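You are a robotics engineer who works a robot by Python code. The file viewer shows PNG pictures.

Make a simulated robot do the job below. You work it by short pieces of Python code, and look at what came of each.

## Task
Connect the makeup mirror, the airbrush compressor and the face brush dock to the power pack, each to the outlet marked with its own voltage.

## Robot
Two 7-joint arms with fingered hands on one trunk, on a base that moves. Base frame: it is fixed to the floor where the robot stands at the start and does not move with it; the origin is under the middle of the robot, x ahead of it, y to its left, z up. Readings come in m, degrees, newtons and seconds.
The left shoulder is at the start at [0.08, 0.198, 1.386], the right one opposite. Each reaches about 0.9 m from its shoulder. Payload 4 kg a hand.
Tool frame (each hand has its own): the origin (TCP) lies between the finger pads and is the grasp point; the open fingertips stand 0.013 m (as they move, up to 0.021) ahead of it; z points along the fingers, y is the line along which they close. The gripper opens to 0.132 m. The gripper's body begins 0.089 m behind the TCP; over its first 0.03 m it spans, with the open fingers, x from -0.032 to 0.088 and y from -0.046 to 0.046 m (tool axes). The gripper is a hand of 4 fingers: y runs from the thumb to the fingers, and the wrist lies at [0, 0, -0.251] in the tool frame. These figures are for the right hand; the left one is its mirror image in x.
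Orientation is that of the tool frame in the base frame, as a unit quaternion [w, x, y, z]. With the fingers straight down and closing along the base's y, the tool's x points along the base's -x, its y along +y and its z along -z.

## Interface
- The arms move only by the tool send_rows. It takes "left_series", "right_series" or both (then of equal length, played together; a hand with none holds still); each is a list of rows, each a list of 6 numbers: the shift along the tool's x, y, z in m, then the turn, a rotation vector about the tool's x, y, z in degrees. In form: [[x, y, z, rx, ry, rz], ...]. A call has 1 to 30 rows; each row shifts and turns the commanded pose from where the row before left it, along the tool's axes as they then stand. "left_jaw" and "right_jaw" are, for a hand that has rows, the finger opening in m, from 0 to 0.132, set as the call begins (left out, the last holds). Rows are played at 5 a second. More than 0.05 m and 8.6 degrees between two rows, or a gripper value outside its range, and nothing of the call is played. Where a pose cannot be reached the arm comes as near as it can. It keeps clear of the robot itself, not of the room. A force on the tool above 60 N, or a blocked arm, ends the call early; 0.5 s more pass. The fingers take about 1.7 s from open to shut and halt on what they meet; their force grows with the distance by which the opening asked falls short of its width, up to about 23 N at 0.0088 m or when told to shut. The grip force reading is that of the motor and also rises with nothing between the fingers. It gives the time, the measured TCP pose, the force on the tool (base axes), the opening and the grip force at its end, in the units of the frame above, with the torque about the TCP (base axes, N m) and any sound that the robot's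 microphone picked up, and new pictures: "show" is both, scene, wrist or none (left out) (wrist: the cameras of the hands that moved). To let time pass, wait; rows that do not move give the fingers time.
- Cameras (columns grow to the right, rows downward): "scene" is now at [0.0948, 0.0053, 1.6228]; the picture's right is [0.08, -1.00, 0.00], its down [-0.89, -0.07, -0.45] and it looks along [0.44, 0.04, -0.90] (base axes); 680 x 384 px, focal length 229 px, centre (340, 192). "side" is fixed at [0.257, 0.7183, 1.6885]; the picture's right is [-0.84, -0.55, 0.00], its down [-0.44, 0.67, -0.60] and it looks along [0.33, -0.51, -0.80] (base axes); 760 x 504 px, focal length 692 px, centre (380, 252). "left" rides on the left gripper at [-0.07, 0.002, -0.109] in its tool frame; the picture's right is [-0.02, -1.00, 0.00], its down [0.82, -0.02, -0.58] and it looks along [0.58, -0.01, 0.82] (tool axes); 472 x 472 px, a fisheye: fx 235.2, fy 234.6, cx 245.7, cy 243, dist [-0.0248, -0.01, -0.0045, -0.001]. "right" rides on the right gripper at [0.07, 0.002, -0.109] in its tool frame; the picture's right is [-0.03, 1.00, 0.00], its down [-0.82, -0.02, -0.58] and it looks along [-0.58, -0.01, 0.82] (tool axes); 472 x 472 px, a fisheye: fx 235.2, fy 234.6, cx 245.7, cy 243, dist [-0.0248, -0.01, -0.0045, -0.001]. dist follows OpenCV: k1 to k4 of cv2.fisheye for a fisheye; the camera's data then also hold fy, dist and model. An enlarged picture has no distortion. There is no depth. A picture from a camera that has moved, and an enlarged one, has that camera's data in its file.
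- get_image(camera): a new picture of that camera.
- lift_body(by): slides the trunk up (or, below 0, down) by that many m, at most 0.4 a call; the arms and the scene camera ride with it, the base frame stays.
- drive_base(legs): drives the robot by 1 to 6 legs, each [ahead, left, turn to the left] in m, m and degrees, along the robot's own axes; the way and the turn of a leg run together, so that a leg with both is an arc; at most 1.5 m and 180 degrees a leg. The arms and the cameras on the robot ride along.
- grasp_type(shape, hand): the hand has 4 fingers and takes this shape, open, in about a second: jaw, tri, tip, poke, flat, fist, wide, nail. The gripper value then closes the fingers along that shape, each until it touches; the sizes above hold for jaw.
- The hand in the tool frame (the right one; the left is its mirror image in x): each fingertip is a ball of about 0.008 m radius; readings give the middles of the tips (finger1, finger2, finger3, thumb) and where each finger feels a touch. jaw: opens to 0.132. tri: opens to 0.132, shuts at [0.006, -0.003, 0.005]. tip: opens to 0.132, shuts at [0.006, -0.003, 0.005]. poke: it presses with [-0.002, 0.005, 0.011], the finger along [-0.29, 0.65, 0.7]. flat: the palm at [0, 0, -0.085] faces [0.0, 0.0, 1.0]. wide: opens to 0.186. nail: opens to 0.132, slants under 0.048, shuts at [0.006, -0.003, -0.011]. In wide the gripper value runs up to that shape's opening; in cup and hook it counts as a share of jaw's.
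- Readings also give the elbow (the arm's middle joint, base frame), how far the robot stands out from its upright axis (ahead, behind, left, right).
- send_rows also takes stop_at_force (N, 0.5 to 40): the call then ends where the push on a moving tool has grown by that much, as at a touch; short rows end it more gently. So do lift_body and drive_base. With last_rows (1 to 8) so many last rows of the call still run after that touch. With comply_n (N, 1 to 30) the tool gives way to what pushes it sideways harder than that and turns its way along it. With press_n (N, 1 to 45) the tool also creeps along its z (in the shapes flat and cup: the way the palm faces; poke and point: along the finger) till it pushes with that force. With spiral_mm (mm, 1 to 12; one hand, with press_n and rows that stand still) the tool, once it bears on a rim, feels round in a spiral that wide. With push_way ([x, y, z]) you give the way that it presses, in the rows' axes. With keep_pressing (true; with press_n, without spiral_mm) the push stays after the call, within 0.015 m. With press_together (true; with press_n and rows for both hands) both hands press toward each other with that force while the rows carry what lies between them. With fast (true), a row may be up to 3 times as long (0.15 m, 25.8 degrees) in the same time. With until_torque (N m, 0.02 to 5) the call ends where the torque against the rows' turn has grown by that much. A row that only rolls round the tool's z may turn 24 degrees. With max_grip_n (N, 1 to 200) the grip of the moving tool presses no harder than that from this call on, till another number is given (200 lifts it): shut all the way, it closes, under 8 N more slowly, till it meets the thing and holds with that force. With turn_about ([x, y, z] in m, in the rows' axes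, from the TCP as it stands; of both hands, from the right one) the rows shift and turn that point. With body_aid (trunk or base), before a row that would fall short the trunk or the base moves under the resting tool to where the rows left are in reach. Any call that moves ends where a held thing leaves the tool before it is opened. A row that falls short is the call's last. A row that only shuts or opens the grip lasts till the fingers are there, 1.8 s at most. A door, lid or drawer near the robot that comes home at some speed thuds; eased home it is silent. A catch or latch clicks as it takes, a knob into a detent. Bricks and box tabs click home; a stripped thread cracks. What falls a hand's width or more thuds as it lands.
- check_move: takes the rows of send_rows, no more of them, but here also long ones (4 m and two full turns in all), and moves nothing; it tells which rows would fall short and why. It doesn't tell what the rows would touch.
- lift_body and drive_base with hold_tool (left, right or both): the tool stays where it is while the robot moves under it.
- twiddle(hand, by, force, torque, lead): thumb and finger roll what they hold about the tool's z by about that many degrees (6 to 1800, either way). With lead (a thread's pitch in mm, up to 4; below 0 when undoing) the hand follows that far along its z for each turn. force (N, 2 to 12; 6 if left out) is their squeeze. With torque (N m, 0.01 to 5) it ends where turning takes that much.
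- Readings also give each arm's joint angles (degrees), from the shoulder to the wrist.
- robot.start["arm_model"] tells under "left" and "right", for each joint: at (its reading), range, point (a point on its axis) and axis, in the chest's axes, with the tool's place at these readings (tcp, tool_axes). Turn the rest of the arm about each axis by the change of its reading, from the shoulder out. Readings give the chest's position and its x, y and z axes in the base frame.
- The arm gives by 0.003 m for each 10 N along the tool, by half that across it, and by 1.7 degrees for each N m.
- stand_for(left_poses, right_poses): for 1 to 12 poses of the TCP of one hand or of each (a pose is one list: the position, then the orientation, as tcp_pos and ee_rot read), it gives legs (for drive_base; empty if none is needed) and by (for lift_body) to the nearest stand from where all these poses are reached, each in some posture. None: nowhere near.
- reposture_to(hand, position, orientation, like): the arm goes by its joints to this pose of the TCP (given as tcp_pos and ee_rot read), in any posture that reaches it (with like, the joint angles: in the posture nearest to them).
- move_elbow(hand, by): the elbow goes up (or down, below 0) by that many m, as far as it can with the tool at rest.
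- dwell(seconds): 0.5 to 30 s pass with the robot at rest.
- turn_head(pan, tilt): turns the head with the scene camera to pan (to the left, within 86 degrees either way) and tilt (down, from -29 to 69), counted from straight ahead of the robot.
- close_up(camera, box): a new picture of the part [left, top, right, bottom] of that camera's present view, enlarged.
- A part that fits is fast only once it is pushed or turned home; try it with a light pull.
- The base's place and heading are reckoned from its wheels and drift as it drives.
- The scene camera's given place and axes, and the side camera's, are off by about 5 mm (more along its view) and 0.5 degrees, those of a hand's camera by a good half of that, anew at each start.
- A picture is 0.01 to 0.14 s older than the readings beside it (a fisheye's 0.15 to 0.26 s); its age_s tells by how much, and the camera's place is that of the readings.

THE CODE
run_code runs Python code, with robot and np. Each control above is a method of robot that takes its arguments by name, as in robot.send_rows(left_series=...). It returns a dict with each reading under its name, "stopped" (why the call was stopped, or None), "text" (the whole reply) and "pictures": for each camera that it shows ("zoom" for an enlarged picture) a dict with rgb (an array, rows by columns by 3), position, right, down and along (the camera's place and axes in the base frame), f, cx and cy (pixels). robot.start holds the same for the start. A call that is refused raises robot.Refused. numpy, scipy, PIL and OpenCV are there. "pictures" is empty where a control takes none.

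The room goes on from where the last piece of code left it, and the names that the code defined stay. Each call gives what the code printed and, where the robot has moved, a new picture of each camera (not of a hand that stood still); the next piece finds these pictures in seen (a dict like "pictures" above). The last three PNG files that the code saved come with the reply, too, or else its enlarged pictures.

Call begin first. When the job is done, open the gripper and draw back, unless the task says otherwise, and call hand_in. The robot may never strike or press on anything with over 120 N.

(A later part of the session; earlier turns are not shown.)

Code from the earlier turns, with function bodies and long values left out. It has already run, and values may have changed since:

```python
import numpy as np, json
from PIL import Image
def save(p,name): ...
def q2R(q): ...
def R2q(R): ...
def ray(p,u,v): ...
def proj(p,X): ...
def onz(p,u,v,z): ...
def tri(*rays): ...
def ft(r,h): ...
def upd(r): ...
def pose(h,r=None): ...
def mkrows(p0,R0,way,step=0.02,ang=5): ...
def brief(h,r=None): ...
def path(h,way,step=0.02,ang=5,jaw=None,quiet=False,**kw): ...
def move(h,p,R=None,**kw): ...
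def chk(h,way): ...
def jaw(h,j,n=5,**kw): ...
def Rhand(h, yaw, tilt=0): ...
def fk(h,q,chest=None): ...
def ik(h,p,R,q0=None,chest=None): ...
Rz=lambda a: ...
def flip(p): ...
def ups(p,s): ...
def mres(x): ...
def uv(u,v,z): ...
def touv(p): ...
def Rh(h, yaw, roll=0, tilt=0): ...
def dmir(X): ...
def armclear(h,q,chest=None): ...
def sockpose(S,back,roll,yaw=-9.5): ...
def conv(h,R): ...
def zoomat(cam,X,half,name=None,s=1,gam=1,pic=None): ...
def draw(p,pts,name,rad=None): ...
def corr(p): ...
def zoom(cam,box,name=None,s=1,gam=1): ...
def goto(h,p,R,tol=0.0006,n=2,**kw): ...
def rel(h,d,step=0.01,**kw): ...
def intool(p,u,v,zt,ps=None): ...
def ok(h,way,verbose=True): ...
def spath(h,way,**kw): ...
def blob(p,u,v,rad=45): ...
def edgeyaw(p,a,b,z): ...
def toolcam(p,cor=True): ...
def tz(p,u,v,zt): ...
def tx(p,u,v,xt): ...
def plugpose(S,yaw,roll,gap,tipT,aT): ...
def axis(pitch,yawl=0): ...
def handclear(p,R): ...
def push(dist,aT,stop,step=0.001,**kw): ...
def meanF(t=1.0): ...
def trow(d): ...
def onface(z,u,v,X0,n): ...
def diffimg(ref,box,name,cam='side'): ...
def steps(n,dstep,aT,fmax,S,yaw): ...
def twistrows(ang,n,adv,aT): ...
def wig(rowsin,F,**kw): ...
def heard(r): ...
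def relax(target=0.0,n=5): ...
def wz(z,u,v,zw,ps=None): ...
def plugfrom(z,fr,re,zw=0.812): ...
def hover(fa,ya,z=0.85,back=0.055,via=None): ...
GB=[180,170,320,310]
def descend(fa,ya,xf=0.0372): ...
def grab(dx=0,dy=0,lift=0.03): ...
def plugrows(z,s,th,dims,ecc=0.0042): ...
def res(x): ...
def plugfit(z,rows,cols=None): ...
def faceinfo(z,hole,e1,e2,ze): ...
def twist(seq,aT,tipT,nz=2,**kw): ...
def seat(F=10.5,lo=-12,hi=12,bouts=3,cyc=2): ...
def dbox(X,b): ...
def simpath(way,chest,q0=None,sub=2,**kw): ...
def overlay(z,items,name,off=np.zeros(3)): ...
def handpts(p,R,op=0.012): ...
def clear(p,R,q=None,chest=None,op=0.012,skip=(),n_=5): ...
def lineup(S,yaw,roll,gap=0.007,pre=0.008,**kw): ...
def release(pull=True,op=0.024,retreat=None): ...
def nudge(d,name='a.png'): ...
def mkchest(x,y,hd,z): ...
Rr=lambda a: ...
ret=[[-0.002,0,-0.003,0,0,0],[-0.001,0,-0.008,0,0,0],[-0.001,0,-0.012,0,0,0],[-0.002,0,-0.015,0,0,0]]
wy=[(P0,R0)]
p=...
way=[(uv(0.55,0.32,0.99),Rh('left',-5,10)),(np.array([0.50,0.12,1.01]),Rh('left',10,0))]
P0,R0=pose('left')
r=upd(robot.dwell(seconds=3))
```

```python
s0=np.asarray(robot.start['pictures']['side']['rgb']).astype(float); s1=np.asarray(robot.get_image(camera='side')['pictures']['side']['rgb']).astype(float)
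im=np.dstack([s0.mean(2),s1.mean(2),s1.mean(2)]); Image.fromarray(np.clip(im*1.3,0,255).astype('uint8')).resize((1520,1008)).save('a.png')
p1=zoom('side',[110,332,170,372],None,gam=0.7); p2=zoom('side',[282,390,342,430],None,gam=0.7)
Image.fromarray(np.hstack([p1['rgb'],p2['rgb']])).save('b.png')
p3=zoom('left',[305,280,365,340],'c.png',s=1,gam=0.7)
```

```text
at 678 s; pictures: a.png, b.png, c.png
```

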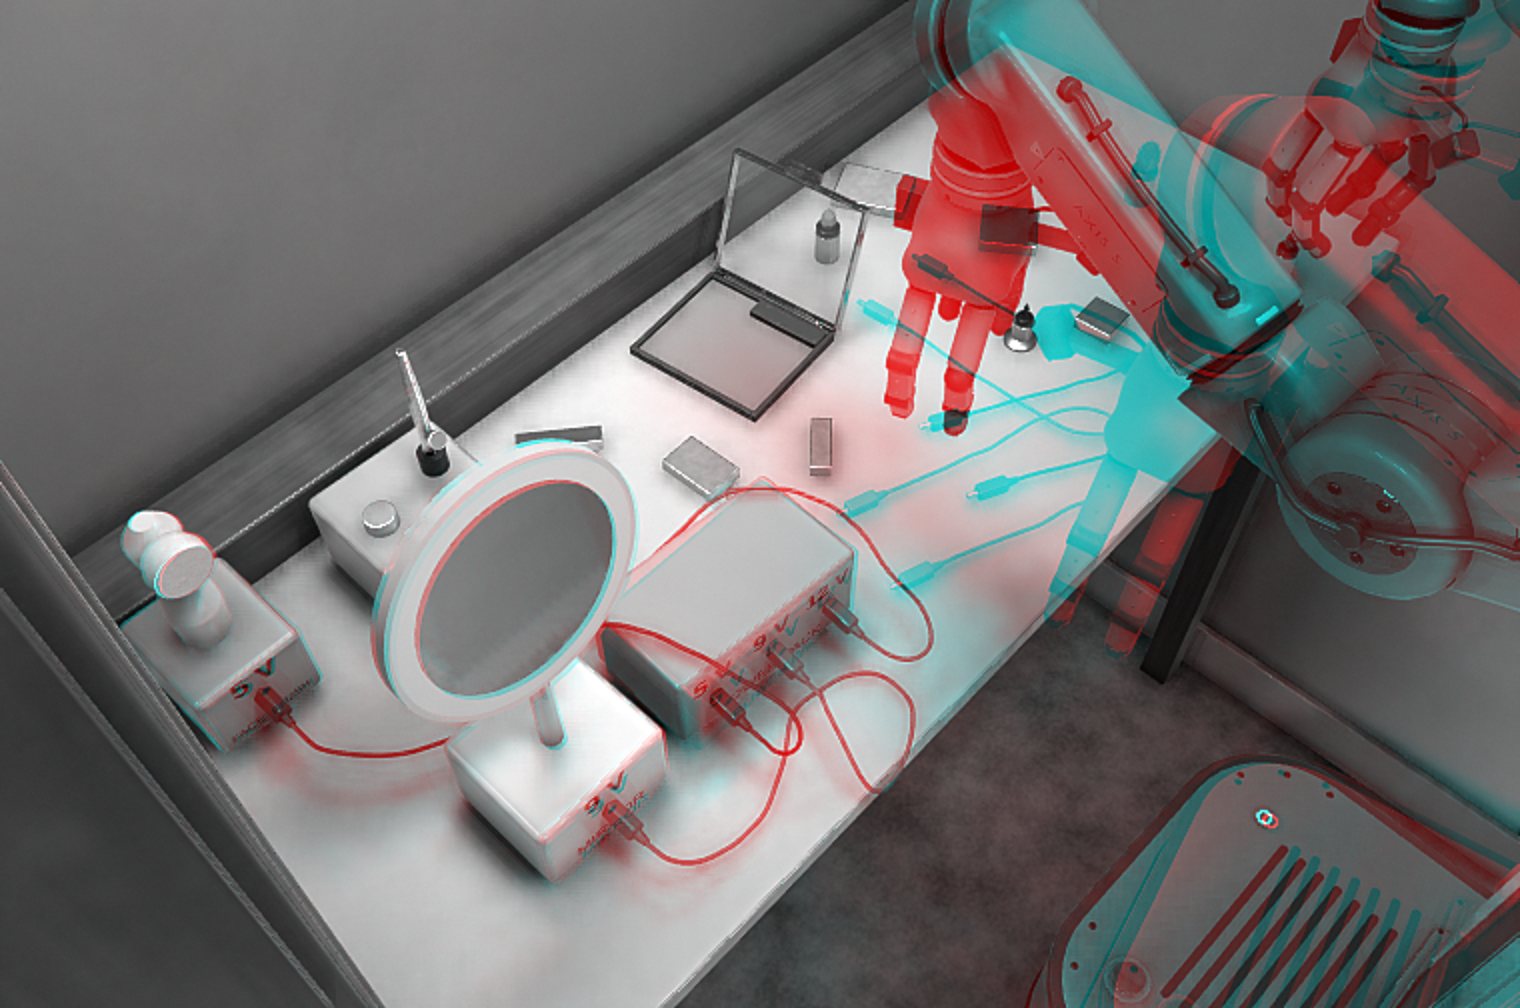

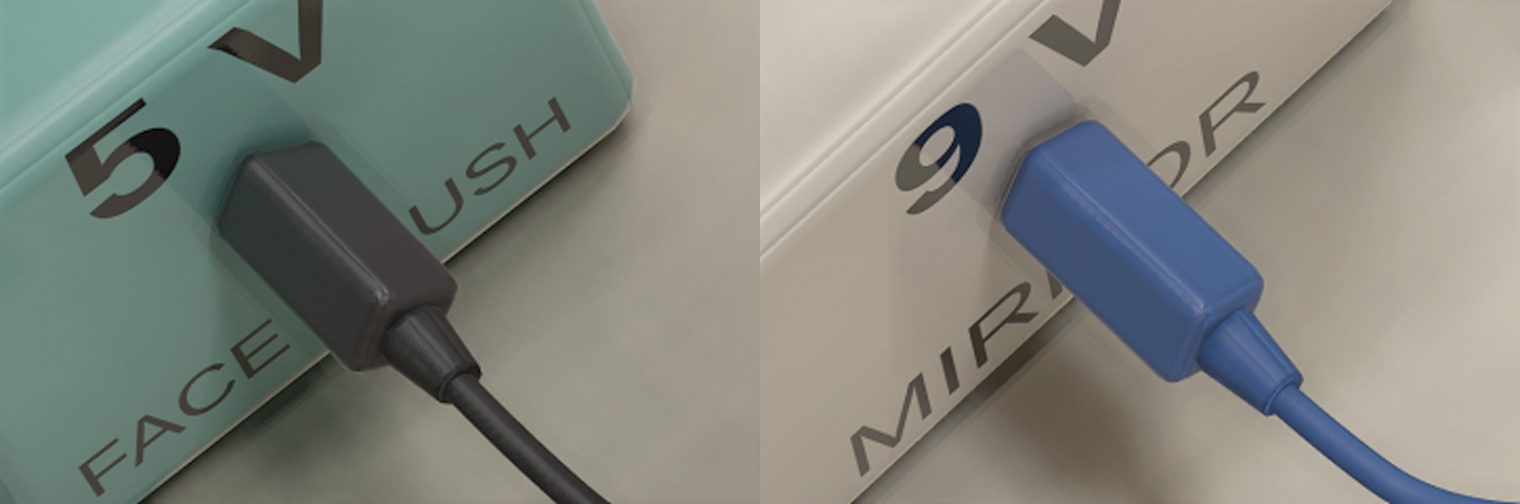

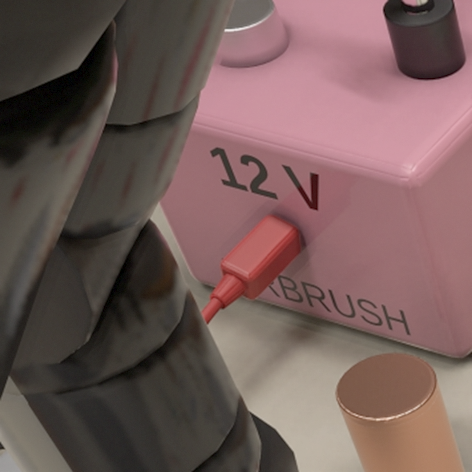

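```python
r=jaw('right',0.08,n=6); print(heard(r)); brief('right')
r=upd(robot.dwell(seconds=2)); print(heard(r), r['left_tcp_pos'], r['right_tcp_pos'], r['left_opening'], r['right_opening'])
```

```text
[]
right p [ 0.3387 -0.1643  0.9999] x [-0.775  0.631  0.004] z [-0.003  0.003 -1.   ] F [0.1, 0.2, -0.4] op 0.0799 gf 0.1 stop None
   j [-15.7, -54.9, 83.7, 88.8, 106.9, 162.8, 60.0] elb [0.0526, -0.185, 1.1442] chest [0.0394, 0.0263, 1.3681]
[] [0.4994, 0.1212, 1.0101] [0.3387, -0.1643, 0.9999] 0.0791 0.0799
at 682 s; pictures: scene, right, side
```

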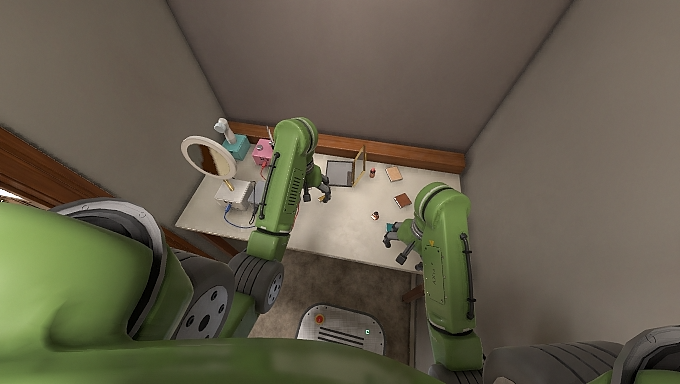

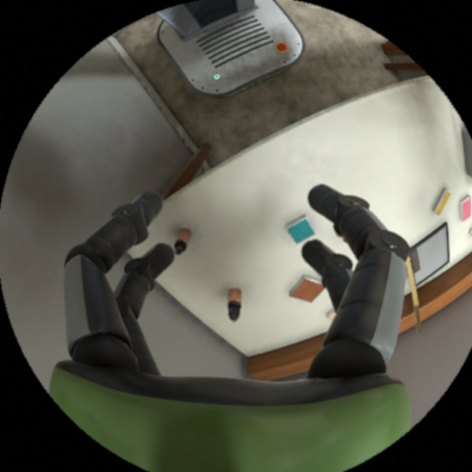

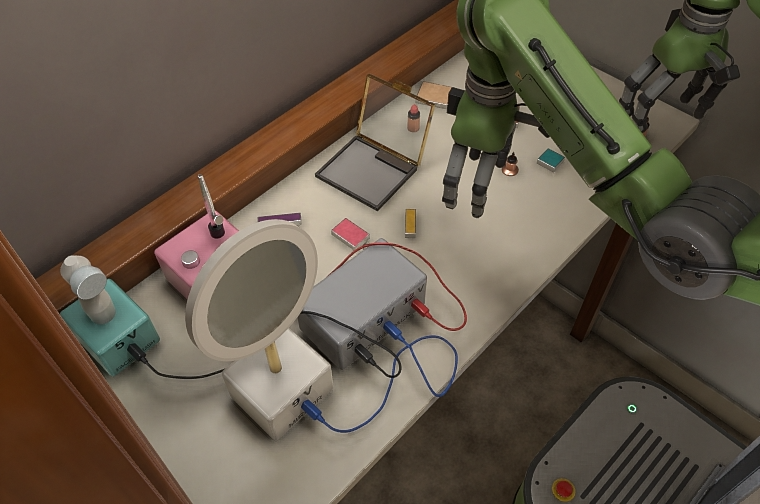

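Request:
hand_in()

```text
Handed in.
```

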